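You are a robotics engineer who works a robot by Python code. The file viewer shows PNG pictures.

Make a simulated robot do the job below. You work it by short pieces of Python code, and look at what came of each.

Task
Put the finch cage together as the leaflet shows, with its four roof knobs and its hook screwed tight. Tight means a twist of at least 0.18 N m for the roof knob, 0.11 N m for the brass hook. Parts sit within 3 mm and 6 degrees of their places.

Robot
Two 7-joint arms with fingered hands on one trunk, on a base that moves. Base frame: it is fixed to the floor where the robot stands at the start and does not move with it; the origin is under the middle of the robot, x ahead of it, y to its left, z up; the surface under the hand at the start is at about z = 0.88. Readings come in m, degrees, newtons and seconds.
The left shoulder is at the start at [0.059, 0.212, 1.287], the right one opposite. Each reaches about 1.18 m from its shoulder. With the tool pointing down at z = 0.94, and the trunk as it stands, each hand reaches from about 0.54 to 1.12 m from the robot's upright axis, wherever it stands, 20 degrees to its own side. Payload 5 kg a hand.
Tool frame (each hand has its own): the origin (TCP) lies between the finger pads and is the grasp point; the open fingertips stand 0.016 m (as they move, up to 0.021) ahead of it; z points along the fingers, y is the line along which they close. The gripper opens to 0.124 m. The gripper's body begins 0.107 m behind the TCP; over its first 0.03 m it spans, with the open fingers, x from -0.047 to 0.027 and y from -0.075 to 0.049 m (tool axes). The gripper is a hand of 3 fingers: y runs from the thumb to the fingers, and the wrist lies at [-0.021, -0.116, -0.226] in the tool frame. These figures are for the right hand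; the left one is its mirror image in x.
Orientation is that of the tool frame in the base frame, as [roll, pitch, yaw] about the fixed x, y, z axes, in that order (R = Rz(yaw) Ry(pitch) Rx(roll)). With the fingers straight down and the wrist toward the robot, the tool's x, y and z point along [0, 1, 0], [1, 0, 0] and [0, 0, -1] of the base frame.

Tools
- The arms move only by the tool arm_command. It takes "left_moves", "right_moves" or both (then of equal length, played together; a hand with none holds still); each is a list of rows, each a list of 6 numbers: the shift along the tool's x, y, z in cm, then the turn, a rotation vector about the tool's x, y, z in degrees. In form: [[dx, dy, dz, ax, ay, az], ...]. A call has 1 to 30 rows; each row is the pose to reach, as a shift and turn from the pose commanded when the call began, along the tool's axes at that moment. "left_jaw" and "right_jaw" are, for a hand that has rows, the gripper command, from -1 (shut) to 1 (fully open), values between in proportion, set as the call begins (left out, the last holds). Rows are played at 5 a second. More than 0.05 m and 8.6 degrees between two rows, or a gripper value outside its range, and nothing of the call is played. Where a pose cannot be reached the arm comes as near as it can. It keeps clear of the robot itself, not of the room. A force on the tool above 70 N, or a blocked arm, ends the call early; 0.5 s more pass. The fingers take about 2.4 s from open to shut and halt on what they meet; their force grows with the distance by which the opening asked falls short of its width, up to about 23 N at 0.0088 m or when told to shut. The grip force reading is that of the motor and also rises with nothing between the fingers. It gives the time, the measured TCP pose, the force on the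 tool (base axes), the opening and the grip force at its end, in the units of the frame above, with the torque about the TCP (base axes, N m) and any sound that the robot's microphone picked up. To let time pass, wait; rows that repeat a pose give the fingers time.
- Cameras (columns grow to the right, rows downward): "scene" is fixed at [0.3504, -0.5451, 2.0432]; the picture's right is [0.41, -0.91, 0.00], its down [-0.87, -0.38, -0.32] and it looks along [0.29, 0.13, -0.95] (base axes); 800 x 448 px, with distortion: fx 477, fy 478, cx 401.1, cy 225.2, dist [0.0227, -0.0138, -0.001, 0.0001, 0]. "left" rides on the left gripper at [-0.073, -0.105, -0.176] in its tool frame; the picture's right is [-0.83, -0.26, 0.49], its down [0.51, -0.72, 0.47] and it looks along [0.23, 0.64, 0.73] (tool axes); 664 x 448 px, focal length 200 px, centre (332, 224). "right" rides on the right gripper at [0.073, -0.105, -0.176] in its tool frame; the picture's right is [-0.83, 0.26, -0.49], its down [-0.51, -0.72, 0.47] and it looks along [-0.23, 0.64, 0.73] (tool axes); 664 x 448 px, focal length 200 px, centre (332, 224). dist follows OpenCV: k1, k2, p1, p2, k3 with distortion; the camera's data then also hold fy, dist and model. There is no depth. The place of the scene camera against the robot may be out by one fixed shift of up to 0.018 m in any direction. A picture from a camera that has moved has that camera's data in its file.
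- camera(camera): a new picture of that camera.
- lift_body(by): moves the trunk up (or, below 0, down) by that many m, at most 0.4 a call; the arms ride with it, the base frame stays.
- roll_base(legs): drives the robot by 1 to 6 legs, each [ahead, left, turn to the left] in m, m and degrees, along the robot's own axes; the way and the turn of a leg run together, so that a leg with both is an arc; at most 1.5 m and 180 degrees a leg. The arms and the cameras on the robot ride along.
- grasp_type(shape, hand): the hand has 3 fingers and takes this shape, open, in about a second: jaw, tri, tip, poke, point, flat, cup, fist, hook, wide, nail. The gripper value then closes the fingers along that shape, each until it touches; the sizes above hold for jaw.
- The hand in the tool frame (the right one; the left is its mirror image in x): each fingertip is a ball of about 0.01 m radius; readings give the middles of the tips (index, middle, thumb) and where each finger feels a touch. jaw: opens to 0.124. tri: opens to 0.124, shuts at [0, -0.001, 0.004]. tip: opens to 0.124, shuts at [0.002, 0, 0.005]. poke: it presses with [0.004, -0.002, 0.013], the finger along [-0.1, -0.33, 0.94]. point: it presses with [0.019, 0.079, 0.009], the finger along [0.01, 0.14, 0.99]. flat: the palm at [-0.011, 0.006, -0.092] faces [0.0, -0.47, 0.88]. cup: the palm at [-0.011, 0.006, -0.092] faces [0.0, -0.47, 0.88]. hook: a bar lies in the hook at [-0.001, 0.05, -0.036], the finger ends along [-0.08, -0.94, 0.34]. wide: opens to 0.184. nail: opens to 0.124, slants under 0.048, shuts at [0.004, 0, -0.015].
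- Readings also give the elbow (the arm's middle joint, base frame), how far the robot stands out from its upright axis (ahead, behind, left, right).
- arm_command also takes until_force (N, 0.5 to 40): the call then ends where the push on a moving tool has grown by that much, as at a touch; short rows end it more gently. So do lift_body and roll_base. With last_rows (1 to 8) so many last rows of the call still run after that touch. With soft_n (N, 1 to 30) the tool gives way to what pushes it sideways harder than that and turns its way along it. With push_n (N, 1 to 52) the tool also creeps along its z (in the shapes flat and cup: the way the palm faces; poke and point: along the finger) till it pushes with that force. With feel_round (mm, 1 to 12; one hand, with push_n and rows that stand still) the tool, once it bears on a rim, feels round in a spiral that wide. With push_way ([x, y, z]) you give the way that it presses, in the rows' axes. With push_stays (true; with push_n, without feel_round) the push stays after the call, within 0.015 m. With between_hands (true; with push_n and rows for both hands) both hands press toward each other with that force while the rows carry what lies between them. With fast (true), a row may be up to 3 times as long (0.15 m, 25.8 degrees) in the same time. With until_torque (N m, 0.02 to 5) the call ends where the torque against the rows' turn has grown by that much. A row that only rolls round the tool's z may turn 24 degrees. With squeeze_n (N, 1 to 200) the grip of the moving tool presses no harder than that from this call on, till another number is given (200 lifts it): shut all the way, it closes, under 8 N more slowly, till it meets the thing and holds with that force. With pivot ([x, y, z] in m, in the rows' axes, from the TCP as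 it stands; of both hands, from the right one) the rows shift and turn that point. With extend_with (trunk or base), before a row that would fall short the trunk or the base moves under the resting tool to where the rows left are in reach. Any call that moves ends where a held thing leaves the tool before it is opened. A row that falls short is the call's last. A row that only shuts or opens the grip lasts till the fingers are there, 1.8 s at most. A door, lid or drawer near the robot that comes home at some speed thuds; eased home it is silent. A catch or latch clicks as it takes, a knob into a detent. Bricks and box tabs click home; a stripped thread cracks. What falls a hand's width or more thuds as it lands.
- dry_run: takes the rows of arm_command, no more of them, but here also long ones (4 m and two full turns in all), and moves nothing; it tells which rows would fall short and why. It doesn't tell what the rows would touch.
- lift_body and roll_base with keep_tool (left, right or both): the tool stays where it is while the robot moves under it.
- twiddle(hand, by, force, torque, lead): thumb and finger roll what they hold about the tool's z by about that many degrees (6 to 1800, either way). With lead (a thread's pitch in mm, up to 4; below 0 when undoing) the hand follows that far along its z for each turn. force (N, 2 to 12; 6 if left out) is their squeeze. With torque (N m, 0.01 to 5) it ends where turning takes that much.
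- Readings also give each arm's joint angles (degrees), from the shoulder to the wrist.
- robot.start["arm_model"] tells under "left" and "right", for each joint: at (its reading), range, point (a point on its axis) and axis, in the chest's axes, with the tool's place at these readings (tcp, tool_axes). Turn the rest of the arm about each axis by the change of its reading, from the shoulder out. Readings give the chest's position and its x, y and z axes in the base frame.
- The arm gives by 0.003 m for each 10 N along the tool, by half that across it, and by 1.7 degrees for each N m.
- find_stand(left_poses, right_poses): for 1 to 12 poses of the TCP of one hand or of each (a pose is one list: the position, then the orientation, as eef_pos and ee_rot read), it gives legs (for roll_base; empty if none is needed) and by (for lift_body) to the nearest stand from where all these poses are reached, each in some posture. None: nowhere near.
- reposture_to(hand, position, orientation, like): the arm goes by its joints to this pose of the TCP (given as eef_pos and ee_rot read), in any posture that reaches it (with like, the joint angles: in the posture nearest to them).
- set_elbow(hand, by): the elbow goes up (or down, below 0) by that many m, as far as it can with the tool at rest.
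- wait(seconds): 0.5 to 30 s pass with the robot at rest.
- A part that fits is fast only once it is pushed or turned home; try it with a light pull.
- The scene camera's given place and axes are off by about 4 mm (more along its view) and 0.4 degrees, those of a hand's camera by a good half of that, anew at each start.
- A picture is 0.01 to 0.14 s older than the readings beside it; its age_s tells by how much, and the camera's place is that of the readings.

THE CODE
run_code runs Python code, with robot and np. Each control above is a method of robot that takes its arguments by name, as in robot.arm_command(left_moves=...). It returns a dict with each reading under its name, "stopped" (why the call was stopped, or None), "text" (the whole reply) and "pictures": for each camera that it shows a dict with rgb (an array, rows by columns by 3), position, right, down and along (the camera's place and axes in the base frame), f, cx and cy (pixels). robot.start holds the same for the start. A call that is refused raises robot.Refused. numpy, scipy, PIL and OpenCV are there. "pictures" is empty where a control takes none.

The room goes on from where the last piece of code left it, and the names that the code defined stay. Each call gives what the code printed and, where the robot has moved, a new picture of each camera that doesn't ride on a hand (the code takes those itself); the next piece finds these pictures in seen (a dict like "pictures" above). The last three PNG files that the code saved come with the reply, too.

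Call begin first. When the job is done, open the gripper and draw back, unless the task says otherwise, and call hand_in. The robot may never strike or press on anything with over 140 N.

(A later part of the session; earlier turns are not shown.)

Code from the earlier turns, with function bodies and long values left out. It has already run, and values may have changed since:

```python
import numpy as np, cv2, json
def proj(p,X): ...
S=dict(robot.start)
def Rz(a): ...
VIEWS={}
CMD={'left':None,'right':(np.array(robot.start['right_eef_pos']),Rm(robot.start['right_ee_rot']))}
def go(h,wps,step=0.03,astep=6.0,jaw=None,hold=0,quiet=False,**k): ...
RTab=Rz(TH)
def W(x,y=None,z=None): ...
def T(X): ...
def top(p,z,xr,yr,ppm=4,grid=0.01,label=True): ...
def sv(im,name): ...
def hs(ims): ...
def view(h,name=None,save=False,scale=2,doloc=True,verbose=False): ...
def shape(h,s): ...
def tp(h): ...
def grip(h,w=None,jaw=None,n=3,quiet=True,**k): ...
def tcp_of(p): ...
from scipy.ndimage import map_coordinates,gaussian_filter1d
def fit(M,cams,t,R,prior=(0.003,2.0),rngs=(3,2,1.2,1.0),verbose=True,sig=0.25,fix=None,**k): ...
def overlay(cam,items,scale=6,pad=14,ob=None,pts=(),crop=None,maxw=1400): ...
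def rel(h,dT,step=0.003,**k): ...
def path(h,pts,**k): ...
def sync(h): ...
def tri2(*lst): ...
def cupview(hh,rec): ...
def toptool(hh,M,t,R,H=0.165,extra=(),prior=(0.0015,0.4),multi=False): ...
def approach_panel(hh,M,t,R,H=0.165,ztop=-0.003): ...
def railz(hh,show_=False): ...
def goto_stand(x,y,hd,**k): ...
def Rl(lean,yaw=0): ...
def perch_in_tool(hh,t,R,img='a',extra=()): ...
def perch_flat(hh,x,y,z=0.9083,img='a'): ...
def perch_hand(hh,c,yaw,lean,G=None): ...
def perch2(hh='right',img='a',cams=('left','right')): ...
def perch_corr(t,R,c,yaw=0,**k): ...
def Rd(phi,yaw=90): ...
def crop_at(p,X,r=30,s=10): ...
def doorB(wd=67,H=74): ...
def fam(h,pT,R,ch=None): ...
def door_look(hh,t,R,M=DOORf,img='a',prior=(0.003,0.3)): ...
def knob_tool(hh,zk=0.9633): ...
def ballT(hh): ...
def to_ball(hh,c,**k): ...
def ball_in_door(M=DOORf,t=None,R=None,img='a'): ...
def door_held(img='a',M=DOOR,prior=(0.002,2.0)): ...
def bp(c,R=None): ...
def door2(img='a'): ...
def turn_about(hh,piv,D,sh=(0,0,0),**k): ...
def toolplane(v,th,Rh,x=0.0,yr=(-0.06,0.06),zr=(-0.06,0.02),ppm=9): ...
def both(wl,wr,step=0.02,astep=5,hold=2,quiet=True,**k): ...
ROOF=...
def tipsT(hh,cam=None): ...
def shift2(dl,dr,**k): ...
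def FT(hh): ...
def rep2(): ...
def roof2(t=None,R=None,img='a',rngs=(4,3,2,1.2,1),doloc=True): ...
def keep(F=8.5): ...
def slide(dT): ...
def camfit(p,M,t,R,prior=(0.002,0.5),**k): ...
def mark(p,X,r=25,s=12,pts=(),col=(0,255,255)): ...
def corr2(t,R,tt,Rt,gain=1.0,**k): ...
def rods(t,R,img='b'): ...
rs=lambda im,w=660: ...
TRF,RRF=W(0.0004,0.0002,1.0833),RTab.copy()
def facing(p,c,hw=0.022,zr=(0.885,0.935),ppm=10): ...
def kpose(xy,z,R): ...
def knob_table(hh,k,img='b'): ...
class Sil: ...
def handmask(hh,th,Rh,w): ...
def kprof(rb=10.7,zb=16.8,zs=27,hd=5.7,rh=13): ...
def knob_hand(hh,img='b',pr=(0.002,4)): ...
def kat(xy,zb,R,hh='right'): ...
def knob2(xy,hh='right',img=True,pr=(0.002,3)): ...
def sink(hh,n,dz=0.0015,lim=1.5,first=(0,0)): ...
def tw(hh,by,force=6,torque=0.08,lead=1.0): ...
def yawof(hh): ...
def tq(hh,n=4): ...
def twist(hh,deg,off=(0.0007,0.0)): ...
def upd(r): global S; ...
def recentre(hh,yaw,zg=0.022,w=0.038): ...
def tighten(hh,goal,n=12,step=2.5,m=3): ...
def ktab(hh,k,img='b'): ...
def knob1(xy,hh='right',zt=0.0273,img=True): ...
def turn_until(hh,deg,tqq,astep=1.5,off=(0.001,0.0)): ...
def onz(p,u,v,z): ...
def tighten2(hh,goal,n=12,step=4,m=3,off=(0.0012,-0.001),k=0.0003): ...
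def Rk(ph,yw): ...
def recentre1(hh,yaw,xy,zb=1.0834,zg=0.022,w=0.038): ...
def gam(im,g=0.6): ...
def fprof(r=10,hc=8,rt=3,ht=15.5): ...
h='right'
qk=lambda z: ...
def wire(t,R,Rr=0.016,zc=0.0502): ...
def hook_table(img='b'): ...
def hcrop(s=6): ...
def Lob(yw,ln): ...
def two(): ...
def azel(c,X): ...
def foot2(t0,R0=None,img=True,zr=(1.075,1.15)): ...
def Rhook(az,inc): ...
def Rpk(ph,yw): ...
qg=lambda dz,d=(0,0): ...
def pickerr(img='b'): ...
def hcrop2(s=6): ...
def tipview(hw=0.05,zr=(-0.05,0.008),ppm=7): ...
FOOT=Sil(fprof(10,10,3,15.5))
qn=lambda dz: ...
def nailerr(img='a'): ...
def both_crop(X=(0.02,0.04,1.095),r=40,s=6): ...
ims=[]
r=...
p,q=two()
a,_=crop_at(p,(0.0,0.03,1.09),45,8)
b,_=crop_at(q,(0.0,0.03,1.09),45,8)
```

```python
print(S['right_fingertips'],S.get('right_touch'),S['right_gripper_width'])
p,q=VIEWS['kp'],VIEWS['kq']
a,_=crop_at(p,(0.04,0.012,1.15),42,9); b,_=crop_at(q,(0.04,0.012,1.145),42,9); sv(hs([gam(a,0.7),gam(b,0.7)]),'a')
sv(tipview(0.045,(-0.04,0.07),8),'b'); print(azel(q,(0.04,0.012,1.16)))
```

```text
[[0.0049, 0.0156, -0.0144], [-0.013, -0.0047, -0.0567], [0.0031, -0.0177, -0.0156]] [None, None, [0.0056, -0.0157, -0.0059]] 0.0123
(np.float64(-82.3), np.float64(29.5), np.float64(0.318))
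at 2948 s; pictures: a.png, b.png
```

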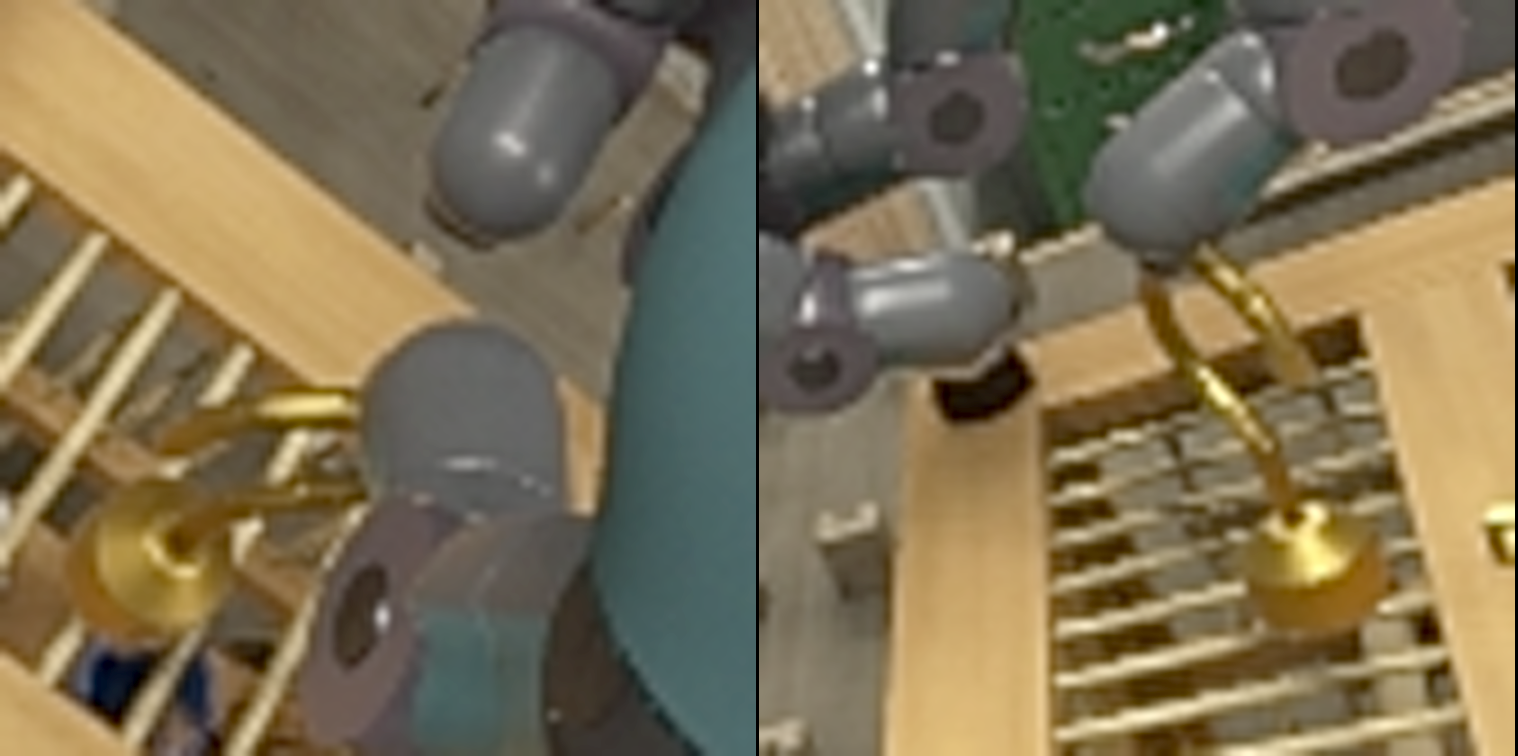

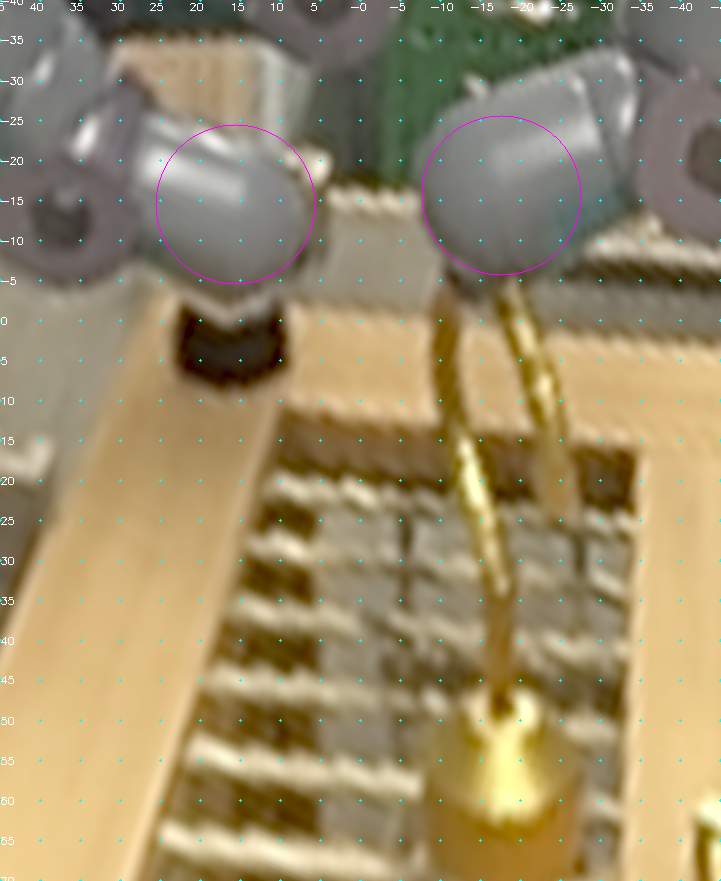

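```python
FOOT.mask=None
X0=tri2((p,*(proj(p,W(0.04,0.012,1.15)[None])[0].astype(int)-42+np.array([160,555])/9)*2),(q,*(proj(q,W(0.04,0.012,1.145)[None])[0].astype(int)-42+np.array([1312-759,565])/9)*2)); print(X0)
c=X0[0]
tF,RF_=fit(FOOT,[p,q],W(c[0],c[1],c[2]-0.0095),RTab,prior=(0.0015,2),rngs=(1.5,1.2,1,1),need=None); print(T(tF),np.degrees((RTab.T@RF_[:,2])[:2]).round(1))
print(azel(p,c),azel(q,c))
sv(hs([facing(c_,T(tF)[:2],0.03,(1.075,1.185),8) for c_ in (p,q)]),'b')
sv(hs([overlay(c_,[(FOOT,tF,RF_)],pad=14,ob=o_,scale=12) for c_,o_ in zip((p,q),fit.ob)]),'a')
th,Rh=tcp_of(p); print('touch',T(th+Rh@np.array(S['right_touch'][2])))
```

```text
(array([0.0268, 0.0151, 1.1038]), [0.4, 0.4])
  fit n [111, 133] med 0.21 d [-1.3  0.5  3.9] [-0.11  5.14  0.09] sd [0.14 0.13 0.16] [1.02 1.44 2.  ]
[0.0255 0.0156 1.0983] [5.1 0.1]
(np.float64(-26.1), np.float64(64.5), np.float64(0.253)) (np.float64(-85.0), np.float64(38.0), np.float64(0.345))
touch [0.0286 0.0117 1.1642]
at 2948 s; pictures: b.png, a.png
```

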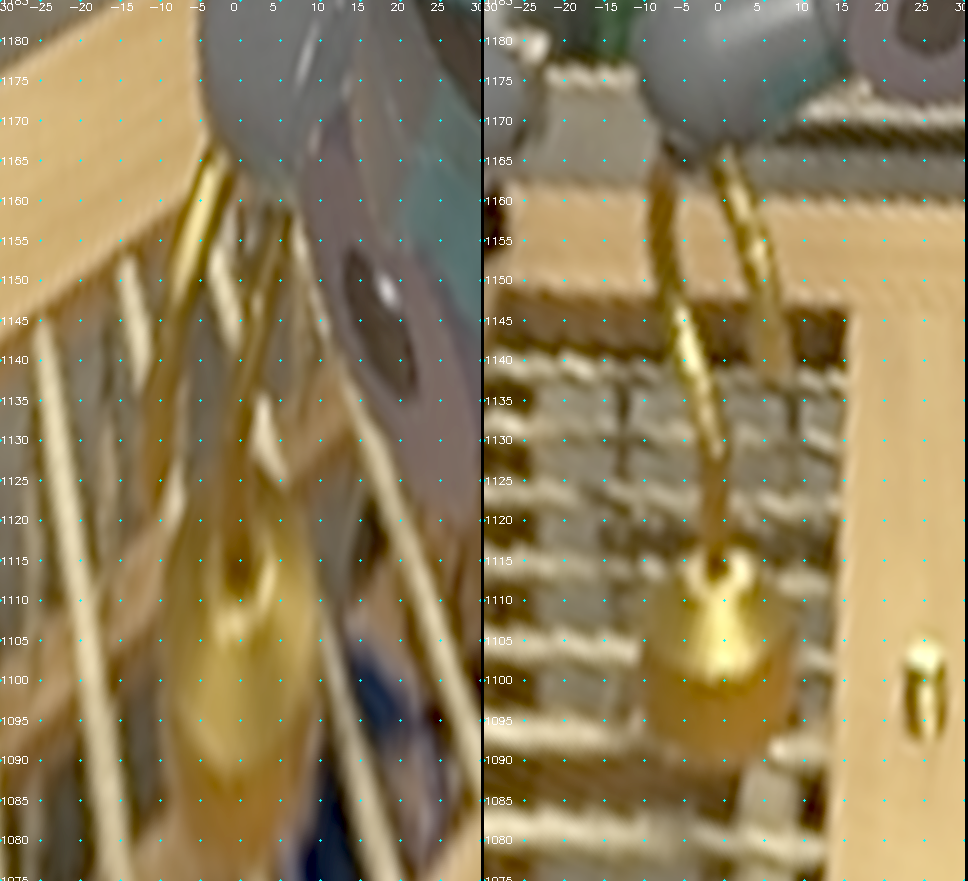

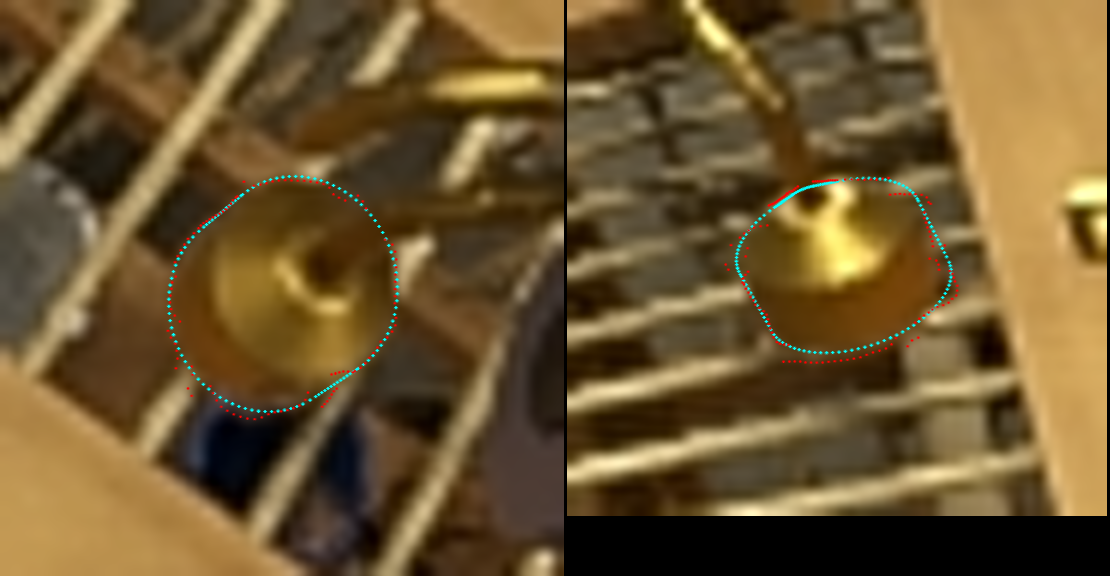

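```python
rel(h,(0,0,0.001),step=0.001,quiet=True)
r=rel(h,(-0.0253,-0.0152,0),step=0.0013,quiet=True,hold=4); print(S.get('right_touch'))
upd(robot.wait(seconds=1.5))
def foot3(t0,zr=(1.075,1.135)):
    p,q=two(); FOOT.mask=None
    t,R=fit(FOOT,[p,q],W(t0),RTab,prior=(0.001,0.5),rngs=(1.2,1,1),need=None); print('foot',T(t),'tilt',np.degrees((RTab.T@R[:,2])[:2]).round(1),azel(p,t0),azel(q,t0),S.get('right_touch'),FT(h))
    sv(hs([facing(c_,(0.0004,0.0002),0.022,zr,12) for c_ in (p,q)]),'b')
    return t,R
t,R=foot3((0.0004,0.0002,1.0985))
```

```text
[None, None, [0.0062, -0.0151, -0.0071]]
  fit n [115, 130] med 0.16 d [1.5 1.4 0.6] [-0.23 -0.03 -0.02] sd [0.06 0.1  0.11] [0.59 0.45 0.5 ]
foot [0.0019 0.0016 1.0991] tilt [-0.   0.2] (np.float64(-26.6), np.float64(65.1), np.float64(0.258)) (np.float64(-90.5), np.float64(37.3), np.float64(0.359)) [None, None, [0.006, -0.0151, -0.0066]] [ 0.04  0.15 -0.67]
at 2955 s; pictures: scene, b.png
```

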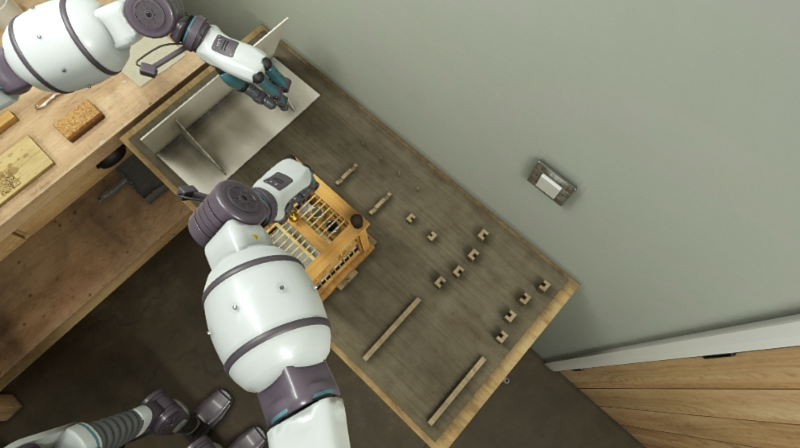

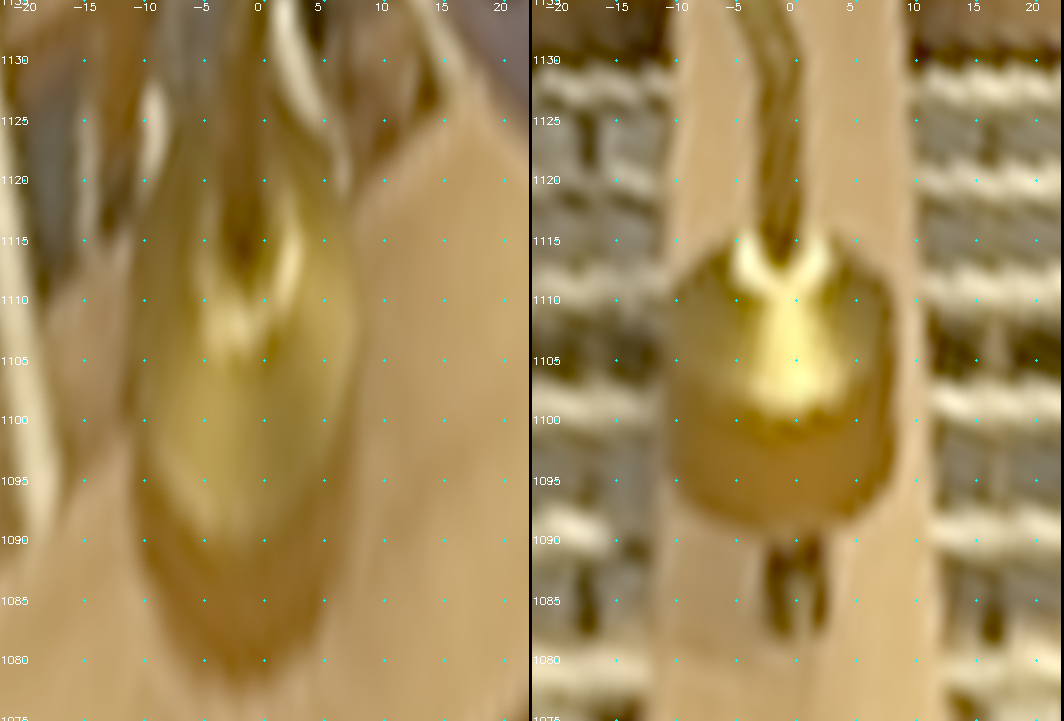

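```python
r=rel(h,(-0.0013,-0.0014,-0.004),step=0.001,quiet=True,hold=4); upd(robot.wait(seconds=1))
t,R=foot3((0.0005,0.0003,1.095))
```

```text
fit n [115, 116] med 0.15 d [-0.5 -1.8 -0.3] [-3.97 -3.95 -0.04] sd [0.11 0.1  0.13] [0.98 0.96 0.5 ]
foot [ 0.     -0.0015  1.0947] tilt [-3.9  4. ] (np.float64(-25.2), np.float64(64.9), np.float64(0.258)) (np.float64(-90.5), np.float64(37.8), np.float64(0.362)) [None, None, [0.0051, -0.0148, -0.0063]] [ 0.21 -0.15 -0.77]
at 2959 s; pictures: scene, b.png
```

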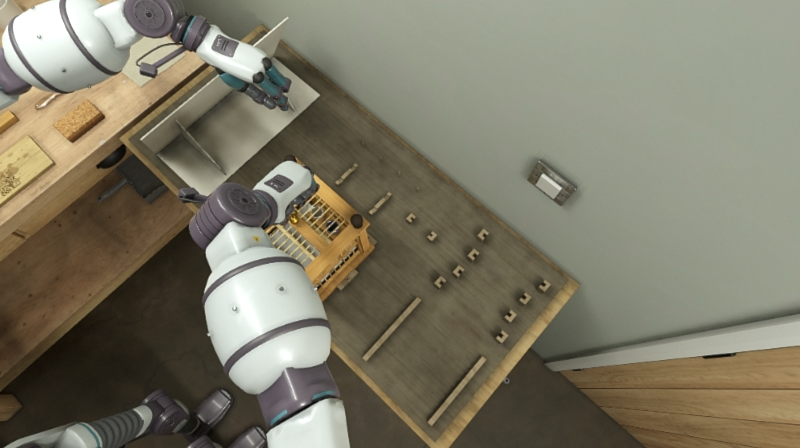

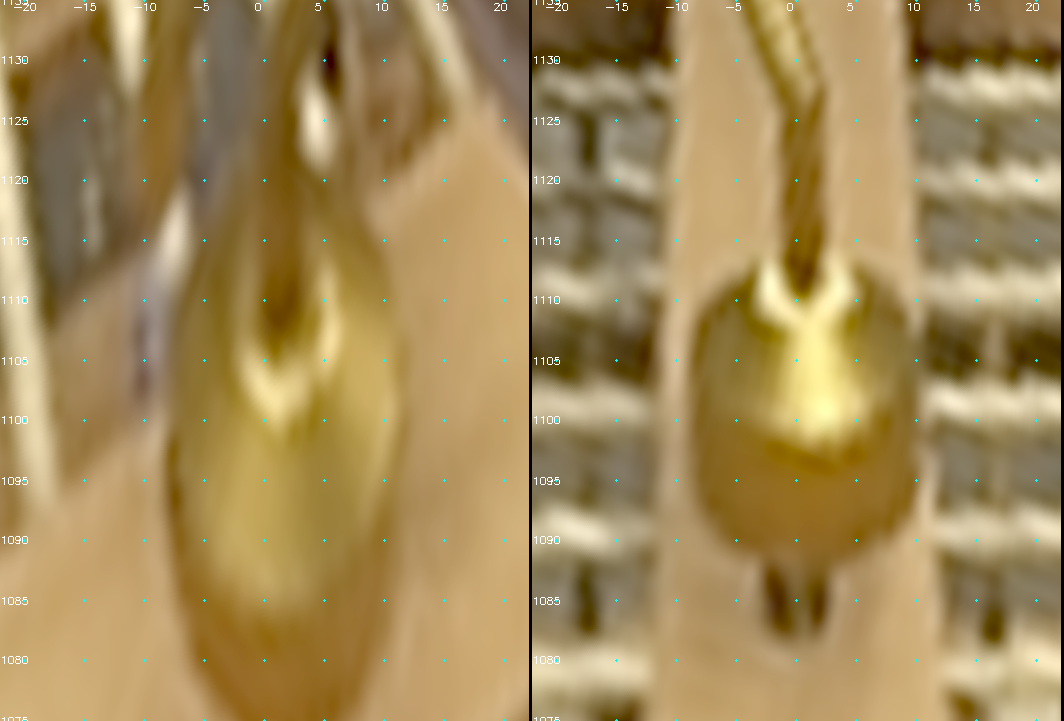

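```python
def footq(z):
    p,q=two(); FOOT.mask=None; best=None
    t,R=fit(FOOT,[p,q],W(footq.xy[0],footq.xy[1],z),RTab,prior=(0.002,0.05),rngs=(1.5,1.2,1),need=None,verbose=False)
    footq.xy=T(t)[:2]; th,Rh=tcp_of(p); print('foot',T(t),'off',((T(t)[:2]-[0.0004,0.0002])*1000).round(1),'tcp',T(th),S.get('right_touch'),FT(h)); return T(t)
footq.xy=np.array([0.0,-0.0012])
for i in range(5):
    upd(robot.wait(seconds=0.6+0.13*i)); footq(1.0947)
```

```text
foot [0.0005 0.0003 1.0955] off [0.1 0.1] tcp [ 0.0177 -0.0073  1.1553] [None, None, [0.006, -0.0148, -0.0071]] [-0.07  0.11 -0.38]
foot [0.0003 0.0001 1.0954] off [-0.1 -0.1] tcp [ 0.0177 -0.0073  1.1553] [None, None, [0.006, -0.0151, -0.0066]] [-0.17 -0.   -0.49]
foot [ 0.001  -0.0014  1.0947] off [ 0.6 -1.6] tcp [ 0.0177 -0.0073  1.1553] [None, None, [0.0053, -0.0141, -0.0059]] [ 0.23 -0.21 -0.06]
foot [0.0009 0.0001 1.0957] off [ 0.5 -0.1] tcp [ 0.0177 -0.0073  1.1553] [None, None, [0.0064, -0.015, -0.0065]] [ 0.13 -0.17 -0.13]
foot [0.0016 0.0002 1.0954] off [1.2 0. ] tcp [ 0.0177 -0.0073  1.1554] [None, None, [0.0072, -0.0142, -0.0068]] [-0.03 -0.12 -0.47]
at 2964 s; pictures: scene
```

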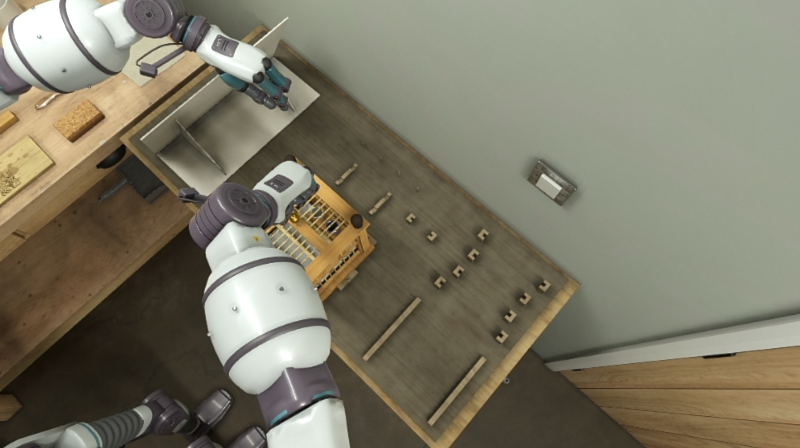

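```python
footq.xy=np.array([0.0006,-0.0002]); z=1.0953
for i,dz in enumerate((0.002,0.0012,0.0012,0.0012)):
    rel(h,(-0.0002 if i==0 else 0,0.0003 if i==0 else 0,-dz),step=0.001,quiet=True,hold=4); z-=dz
    f=footq(z)
    if f[2]-z>0.0012: break
t,R=foot3(np.r_[footq.xy,z],zr=(1.075,1.135))
```

```text
foot [ 0.0009 -0.0002  1.0933] off [ 0.5 -0.4] tcp [ 0.0177 -0.0073  1.1539] [None, None, [0.0064, -0.0147, -0.006]] [-0.3  -0.14 -0.49]
foot [0.0005 0.0001 1.0915] off [ 0.1 -0.1] tcp [ 0.0177 -0.0074  1.1524] [None, None, [0.0065, -0.0139, -0.0048]] [-0.12  0.24 -0.67]
foot [ 0.0005 -0.      1.087 ] off [ 0.1 -0.2] tcp [ 0.0176 -0.0075  1.1516] None [ 0.27 -0.13  0.01]
foot [ 0.0006 -0.0001  1.0867] off [ 0.2 -0.3] tcp [ 0.0174 -0.0074  1.15  ] [None, None, [0.0075, -0.0138, -0.0056]] [-0.16  0.21  0.73]
  fit n [115, 126] med 0.17 d [ 0.  -0.  -2.9] [-0.76 -0.39 -0.03] sd [0.1  0.09 0.12] [0.87 0.98 0.5 ]
foot [ 0.0006 -0.0001  1.0868] tilt [-0.4  0.8] (np.float64(-25.3), np.float64(64.9), np.float64(0.258)) (np.float64(-90.4), np.float64(38.4), np.float64(0.365)) [None, None, [0.0075, -0.0138, -0.0056]] [-0.16  0.21  0.73]
at 2970 s; pictures: scene, b.png
```

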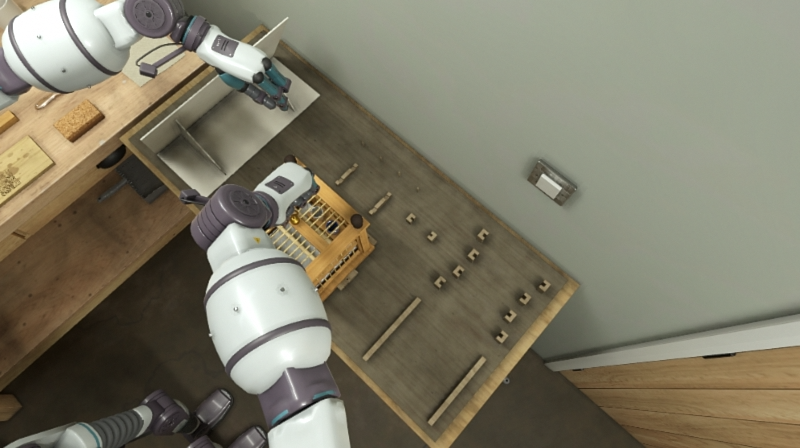

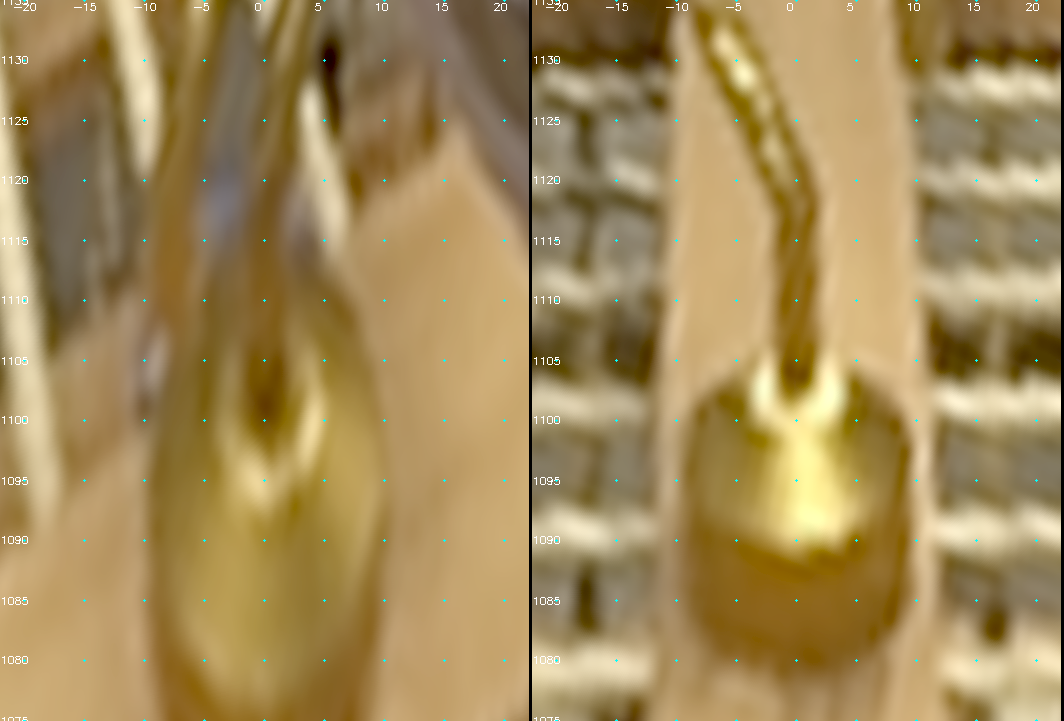

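```python
sv(tipview(0.045,(-0.035,0.07),8),'b')
p,q=VIEWS['kp'],VIEWS['kq']
a,_=crop_at(p,(0.0,0.0,1.14),36,10); b,_=crop_at(q,(0.0,0.0,1.135),36,10); sv(hs([gam(a,0.7),gam(b,0.7)]),'a')
```

```text
at 2970 s; pictures: b.png, a.png
```

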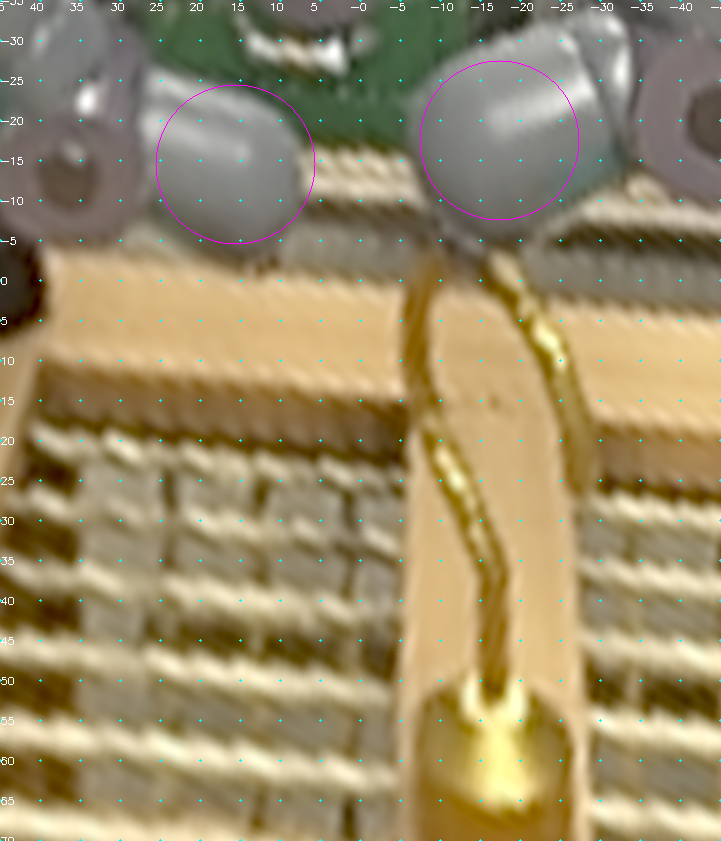

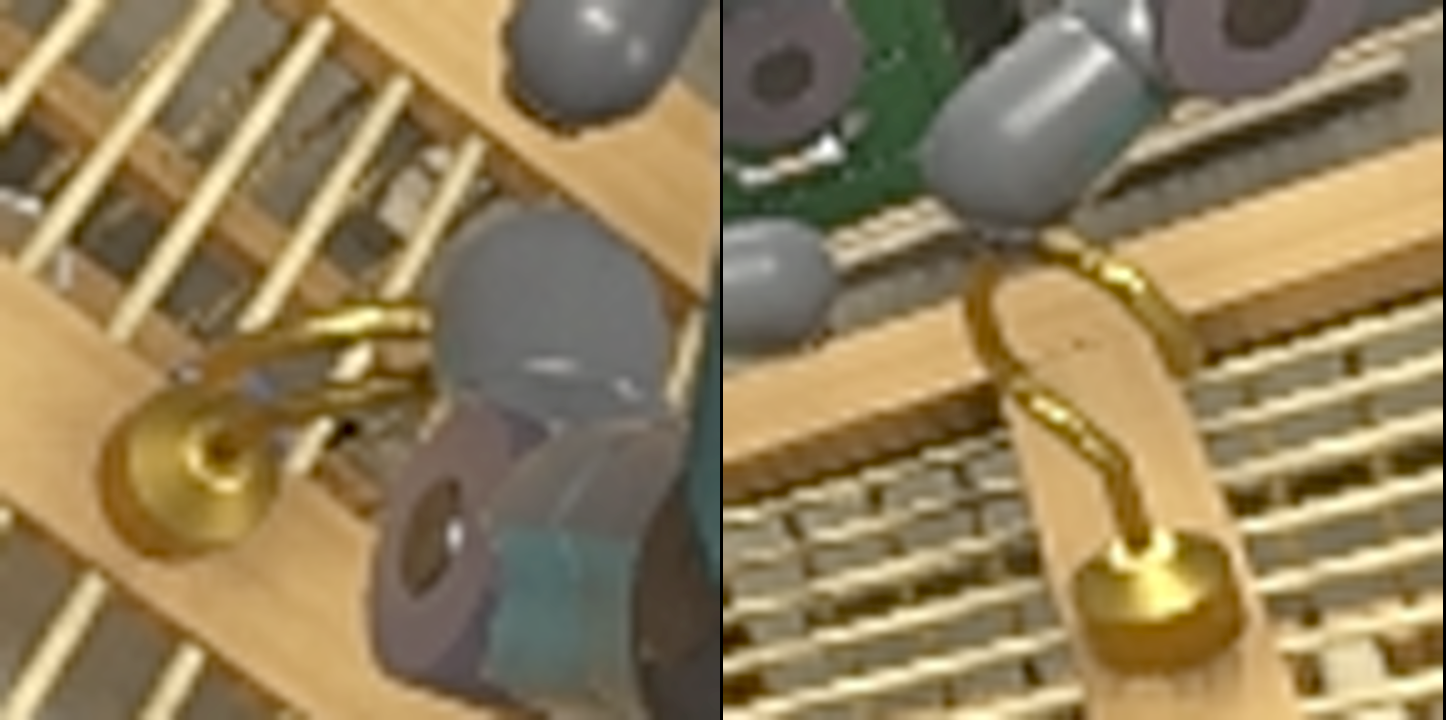

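```python
for dz in (0.002,0.002,0.004):
    rel(h,(0,0,dz),step=0.001,quiet=True,hold=3); f=footq(1.0868)
    if f[2]>1.088: break
else:
    rel(h,(0,0,0.015),step=0.004,quiet=True,hold=3); f=footq(1.0868)
p,q=VIEWS['kp'],VIEWS['kq']
a,_=crop_at(p,(0.0,0.0,1.13),36,10); b,_=crop_at(q,(0.0,0.0,1.13),36,10); sv(hs([gam(a,0.8),gam(b,0.8)]),'a')
```

```text
foot [ 0.0006 -0.      1.0867] off [ 0.2 -0.2] tcp [ 0.0181 -0.0068  1.1521] None [ 0.34 -0.17  0.19]
foot [0.0005 0.     1.0871] off [ 0.1 -0.2] tcp [ 0.0181 -0.0068  1.1533] None [ 0.01 -0.01  0.2 ]
foot [0.0005 0.     1.087 ] off [ 0.1 -0.2] tcp [ 0.0175 -0.0075  1.158 ] None [ 0.09 -0.    0.32]
foot [0.0005 0.     1.087 ] off [ 0.1 -0.2] tcp [ 0.0176 -0.0074  1.1723] None [-0.05  0.27 -0.05]
at 2975 s; pictures: scene, a.png
```

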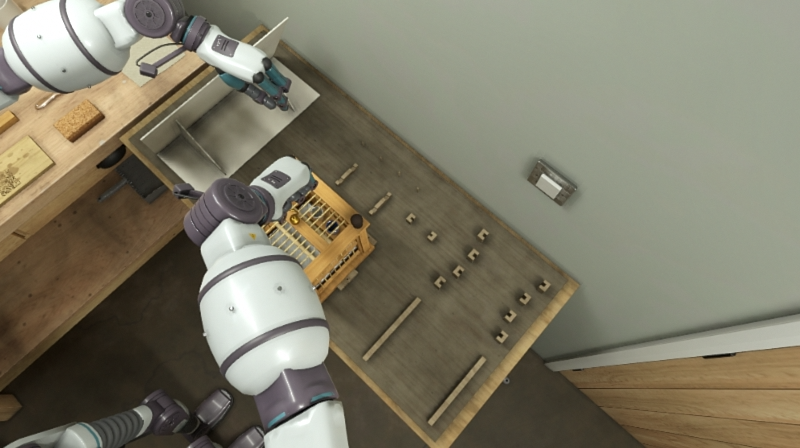

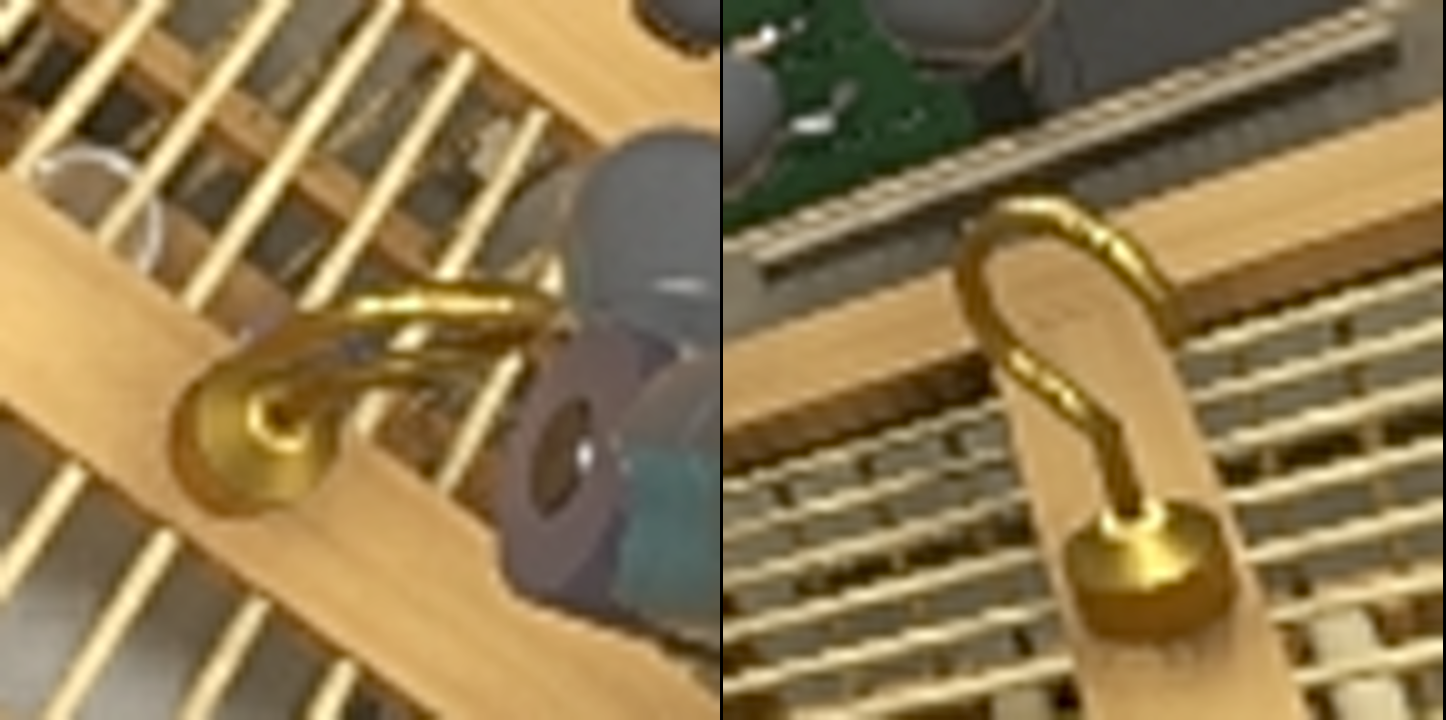

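```python
def wirepts(ang,zb):
    R=RTab@Rz(ang+90)   # closed side of the loop points along heading ang
    a=np.radians(np.arange(-45,178,6)); P=np.stack([0*a,-0.016*np.cos(a),0.0502+0.016*np.sin(a)],1)
    return W(0.0005,0.0,zb)+P@R.T
def ringang(zb=1.0868,img='a',cams=None):
    p,q=cams or two(); sc=[]
    for ang in range(0,360,2):
        s=0
        for c_ in (p,q):
            uv=proj(c_,wirepts(ang,zb))-0.5; im=c_['rgb'].astype(np.float32); v=np.stack([map_coordinates(im[...,k_],[uv[:,1],uv[:,0]],order=1,mode='nearest') for k_ in range(3)],-1)
            s+=np.clip((v[:,1]-v[:,2])/(v[:,1]+8)-0.35,0,0.4).mean()
        sc.append(s)
    ang=2*int(np.argmax(sc)); print('ring heading',ang,'score',round(max(sc),2),'median',round(float(np.median(sc)),2))
    if img:
        ims=[]
        for c_ in (p,q):
            a,(u0,v0)=crop_at(c_,(0,0,1.125),36,9); a=gam(a,0.8).copy()
            for u,v in proj(c_,wirepts(ang,zb))[::2]: cv2.circle(a,(int((u-u0)*9),int((v-v0)*9)),1,(0,255,255),-1)
            ims.append(a)
        sv(hs(ims),img)
    return ang
A0=ringang()
path(h,[((0.02,-0.03,1.235),Rl(0,20))],step=0.01,astep=3)
shape(h,'poke'); print(S['right_fingertips'],S['right_gripper_width'],S['right_grip_force'])
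sv(tipview(0.08,(-0.11,0.03),5),'b')
```

```text
ring heading 308 score 0.54 median 0.26
[[0.0034, 0.0059, 0.0049], [-0.0137, -0.0046, -0.0498], [0.0165, 0.0004, -0.0444]] 0.0002 0.1
at 2978 s; pictures: scene, a.png, b.png
```

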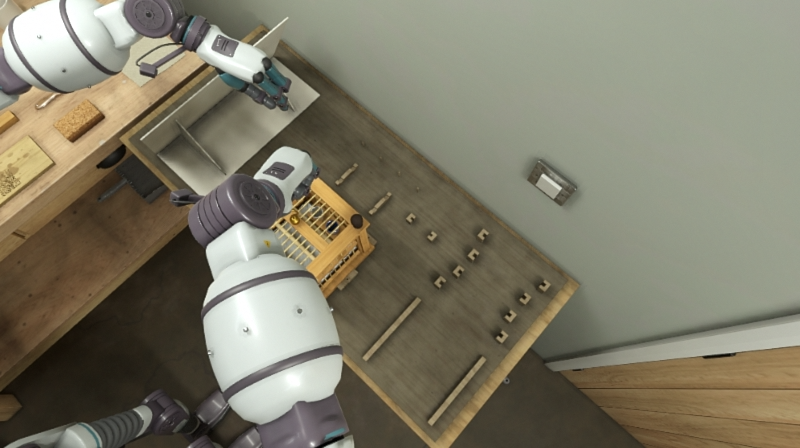

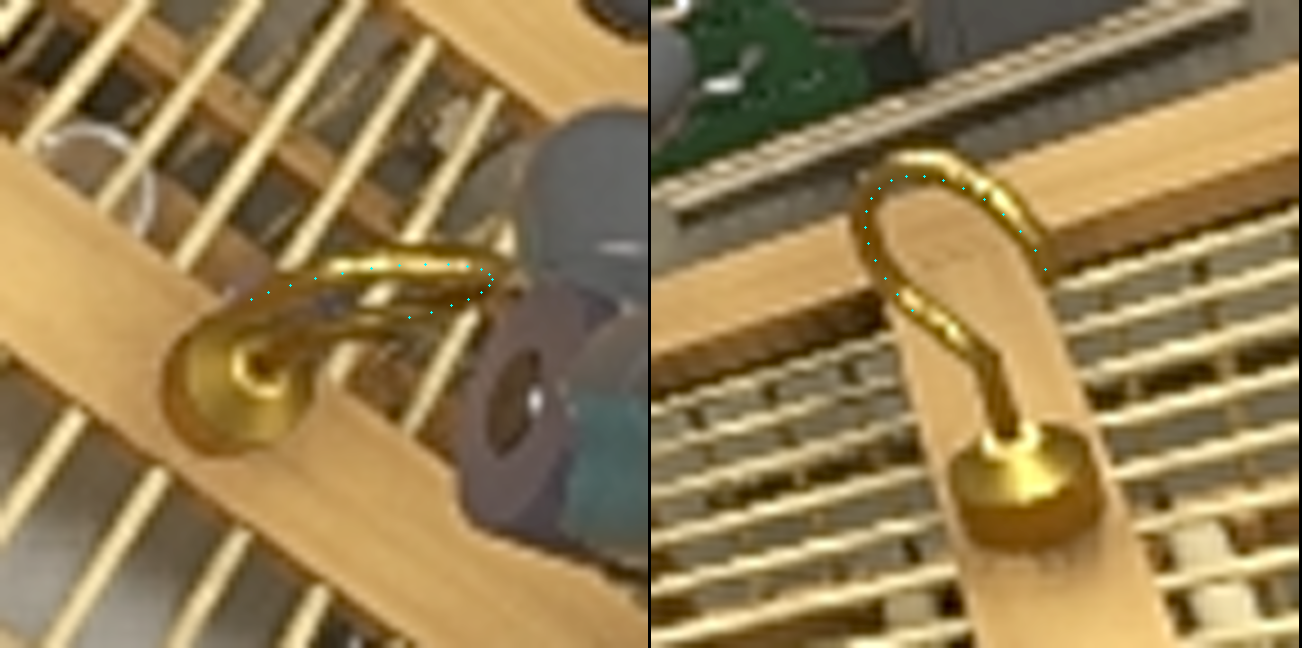

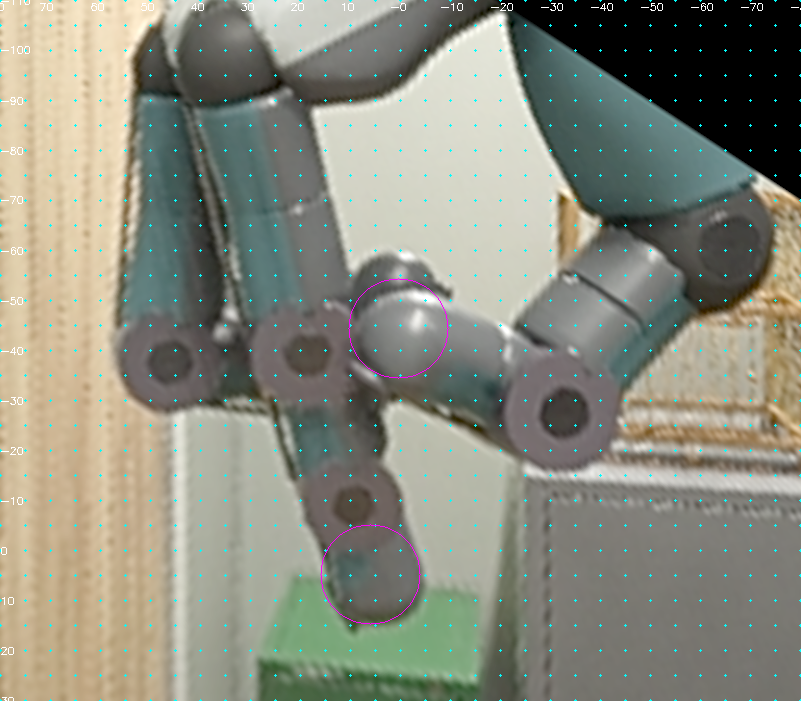

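```python
PB=np.array([0.0034,0.0059,0.0049]); Rc_=Rl(0,20); AX=np.array([0.0005,0.0]); RHO=0.020
OFF=np.zeros(3)
def cpos(ang,z,rho=RHO): return W(np.r_[AX+rho*np.array([np.cos(np.radians(ang)),np.sin(np.radians(ang))]),z]+OFF)-Rc_@PB
def ballnow():
    p=camfit(view(h),ROOF,TRF,RRF); th,Rh=tcp_of(p); b=T(th+Rh@np.array(S['right_fingertips'][0])); d=b[:2]-AX
    print('ball',b,'rho',round(np.hypot(*d)*1000,1),'heading',round(np.degrees(np.arctan2(d[1],d[0]))%360),FT(h),S.get('right_touch')); return b
CA=398; CZ=1.147
go(h,[(cpos(CA,1.185),Rc_)],step=0.008,hold=3,quiet=True); b=ballnow()
OFF=np.clip(T(cpos(CA,1.185)+Rc_@PB)-b,-0.003,0.003); print(OFF)
go(h,[(cpos(CA,CZ),Rc_)],step=0.004,hold=3,quiet=True,until_force=2.5); b=ballnow()
def crank(deg,dz=0.0,da=8,**k):
    global CA,CZ
    n=int(np.ceil(deg/da)); w=[(cpos(CA-deg*i/n,CZ+dz*i/n),Rc_) for i in range(1,n+1)]
    r=go(h,w,step=0.01,hold=0,quiet=True,**k)
    if not r['stopped']: CA-=deg; CZ+=dz
    return r
r=crank(140,until_force=2.5); upd(robot.wait(seconds=0.5)); b=ballnow(); footq(1.0868); A=ringang(cams=(VIEWS['kp'],VIEWS['kq']))
```

```text
ball [0.0115 0.0107 1.1833] rho 15.3 heading 44 [-0.05  0.07  0.02] None
[0.003  0.0016 0.0017]
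ball [0.0136 0.0119 1.1479] rho 17.7 heading 42 [-0.03 -0.03 -0.04] None
ball [-0.0041 -0.0212  1.147 ] rho 21.7 heading 258 [ 0.67 -0.69  0.15] [[0.0125, 0.0003, 0.0056], None, None]
foot [0.0005 0.     1.0868] off [ 0.1 -0.2] tcp [-0.004  -0.0255  1.1518] [[0.0125, 0.0003, 0.0056], None, None] [ 0.67 -0.69  0.15]
ring heading 234 score 0.51 median 0.22
at 2988 s; pictures: scene, a.png
```

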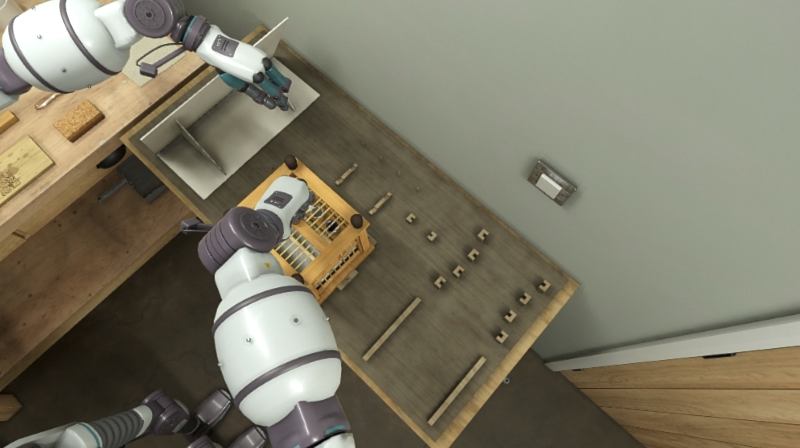

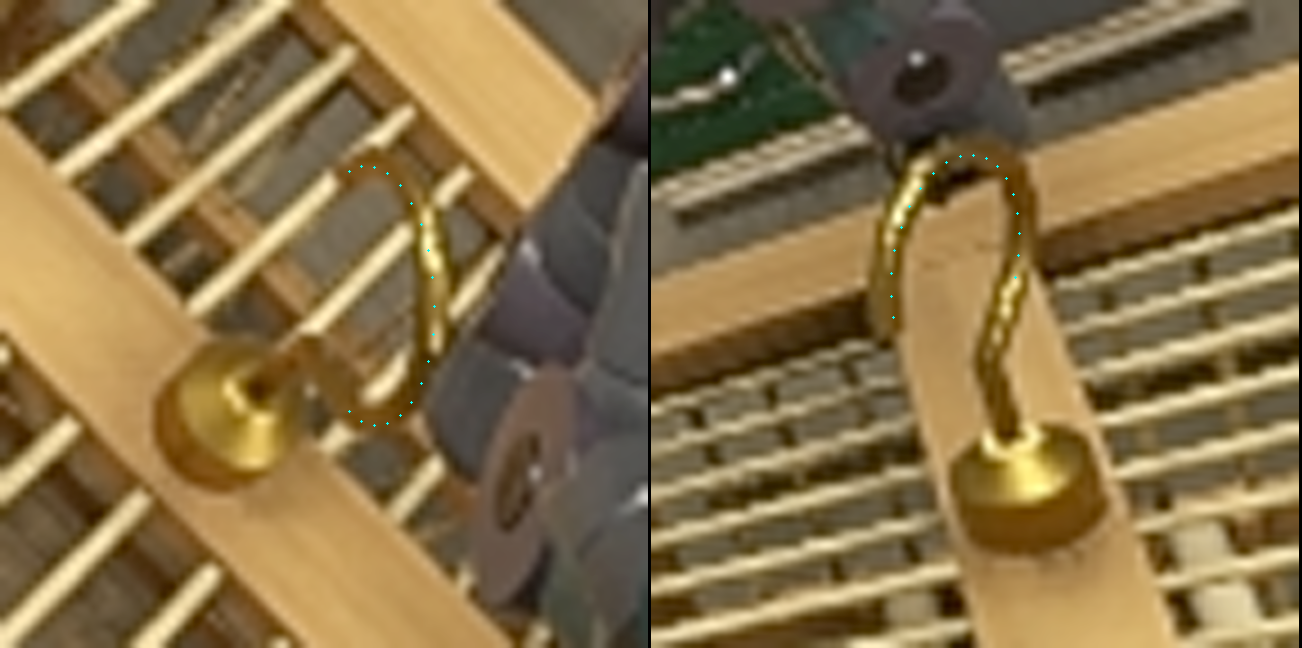

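```python
OFF=OFF+np.array([0.0012,0.0014,0]); TOT=74
for i in range(3):
    r=crank(240,dz=-0.0007,until_force=3); upd(robot.wait(seconds=0.5)); b=ballnow(); f=footq(1.0868-TOT/360*0.001-0.0007); A=ringang(zb=f[2]+0.0008,cams=(VIEWS['kp'],VIEWS['kq']))
    if r['stopped']: break
    TOT+=240
    if abs(((CA-30-A)+180)%360-180)>25: print('lost'); break
print(CA,TOT)
```

```text
ball [0.022  0.0077 1.1457] rho 22.8 heading 20 [0.28 1.13 0.6 ] [[0.0005, -0.0036, 0.0073], None, None]
foot [0.0005 0.0001 1.086 ] off [ 0.1 -0.1] tcp [0.0194 0.0032 1.1513] [[0.0005, -0.0036, 0.0073], None, None] [0.28 1.13 0.6 ]
ring heading 188 score 0.43 median 0.22
lost
18 314
at 2995 s; pictures: scene, a.png
```

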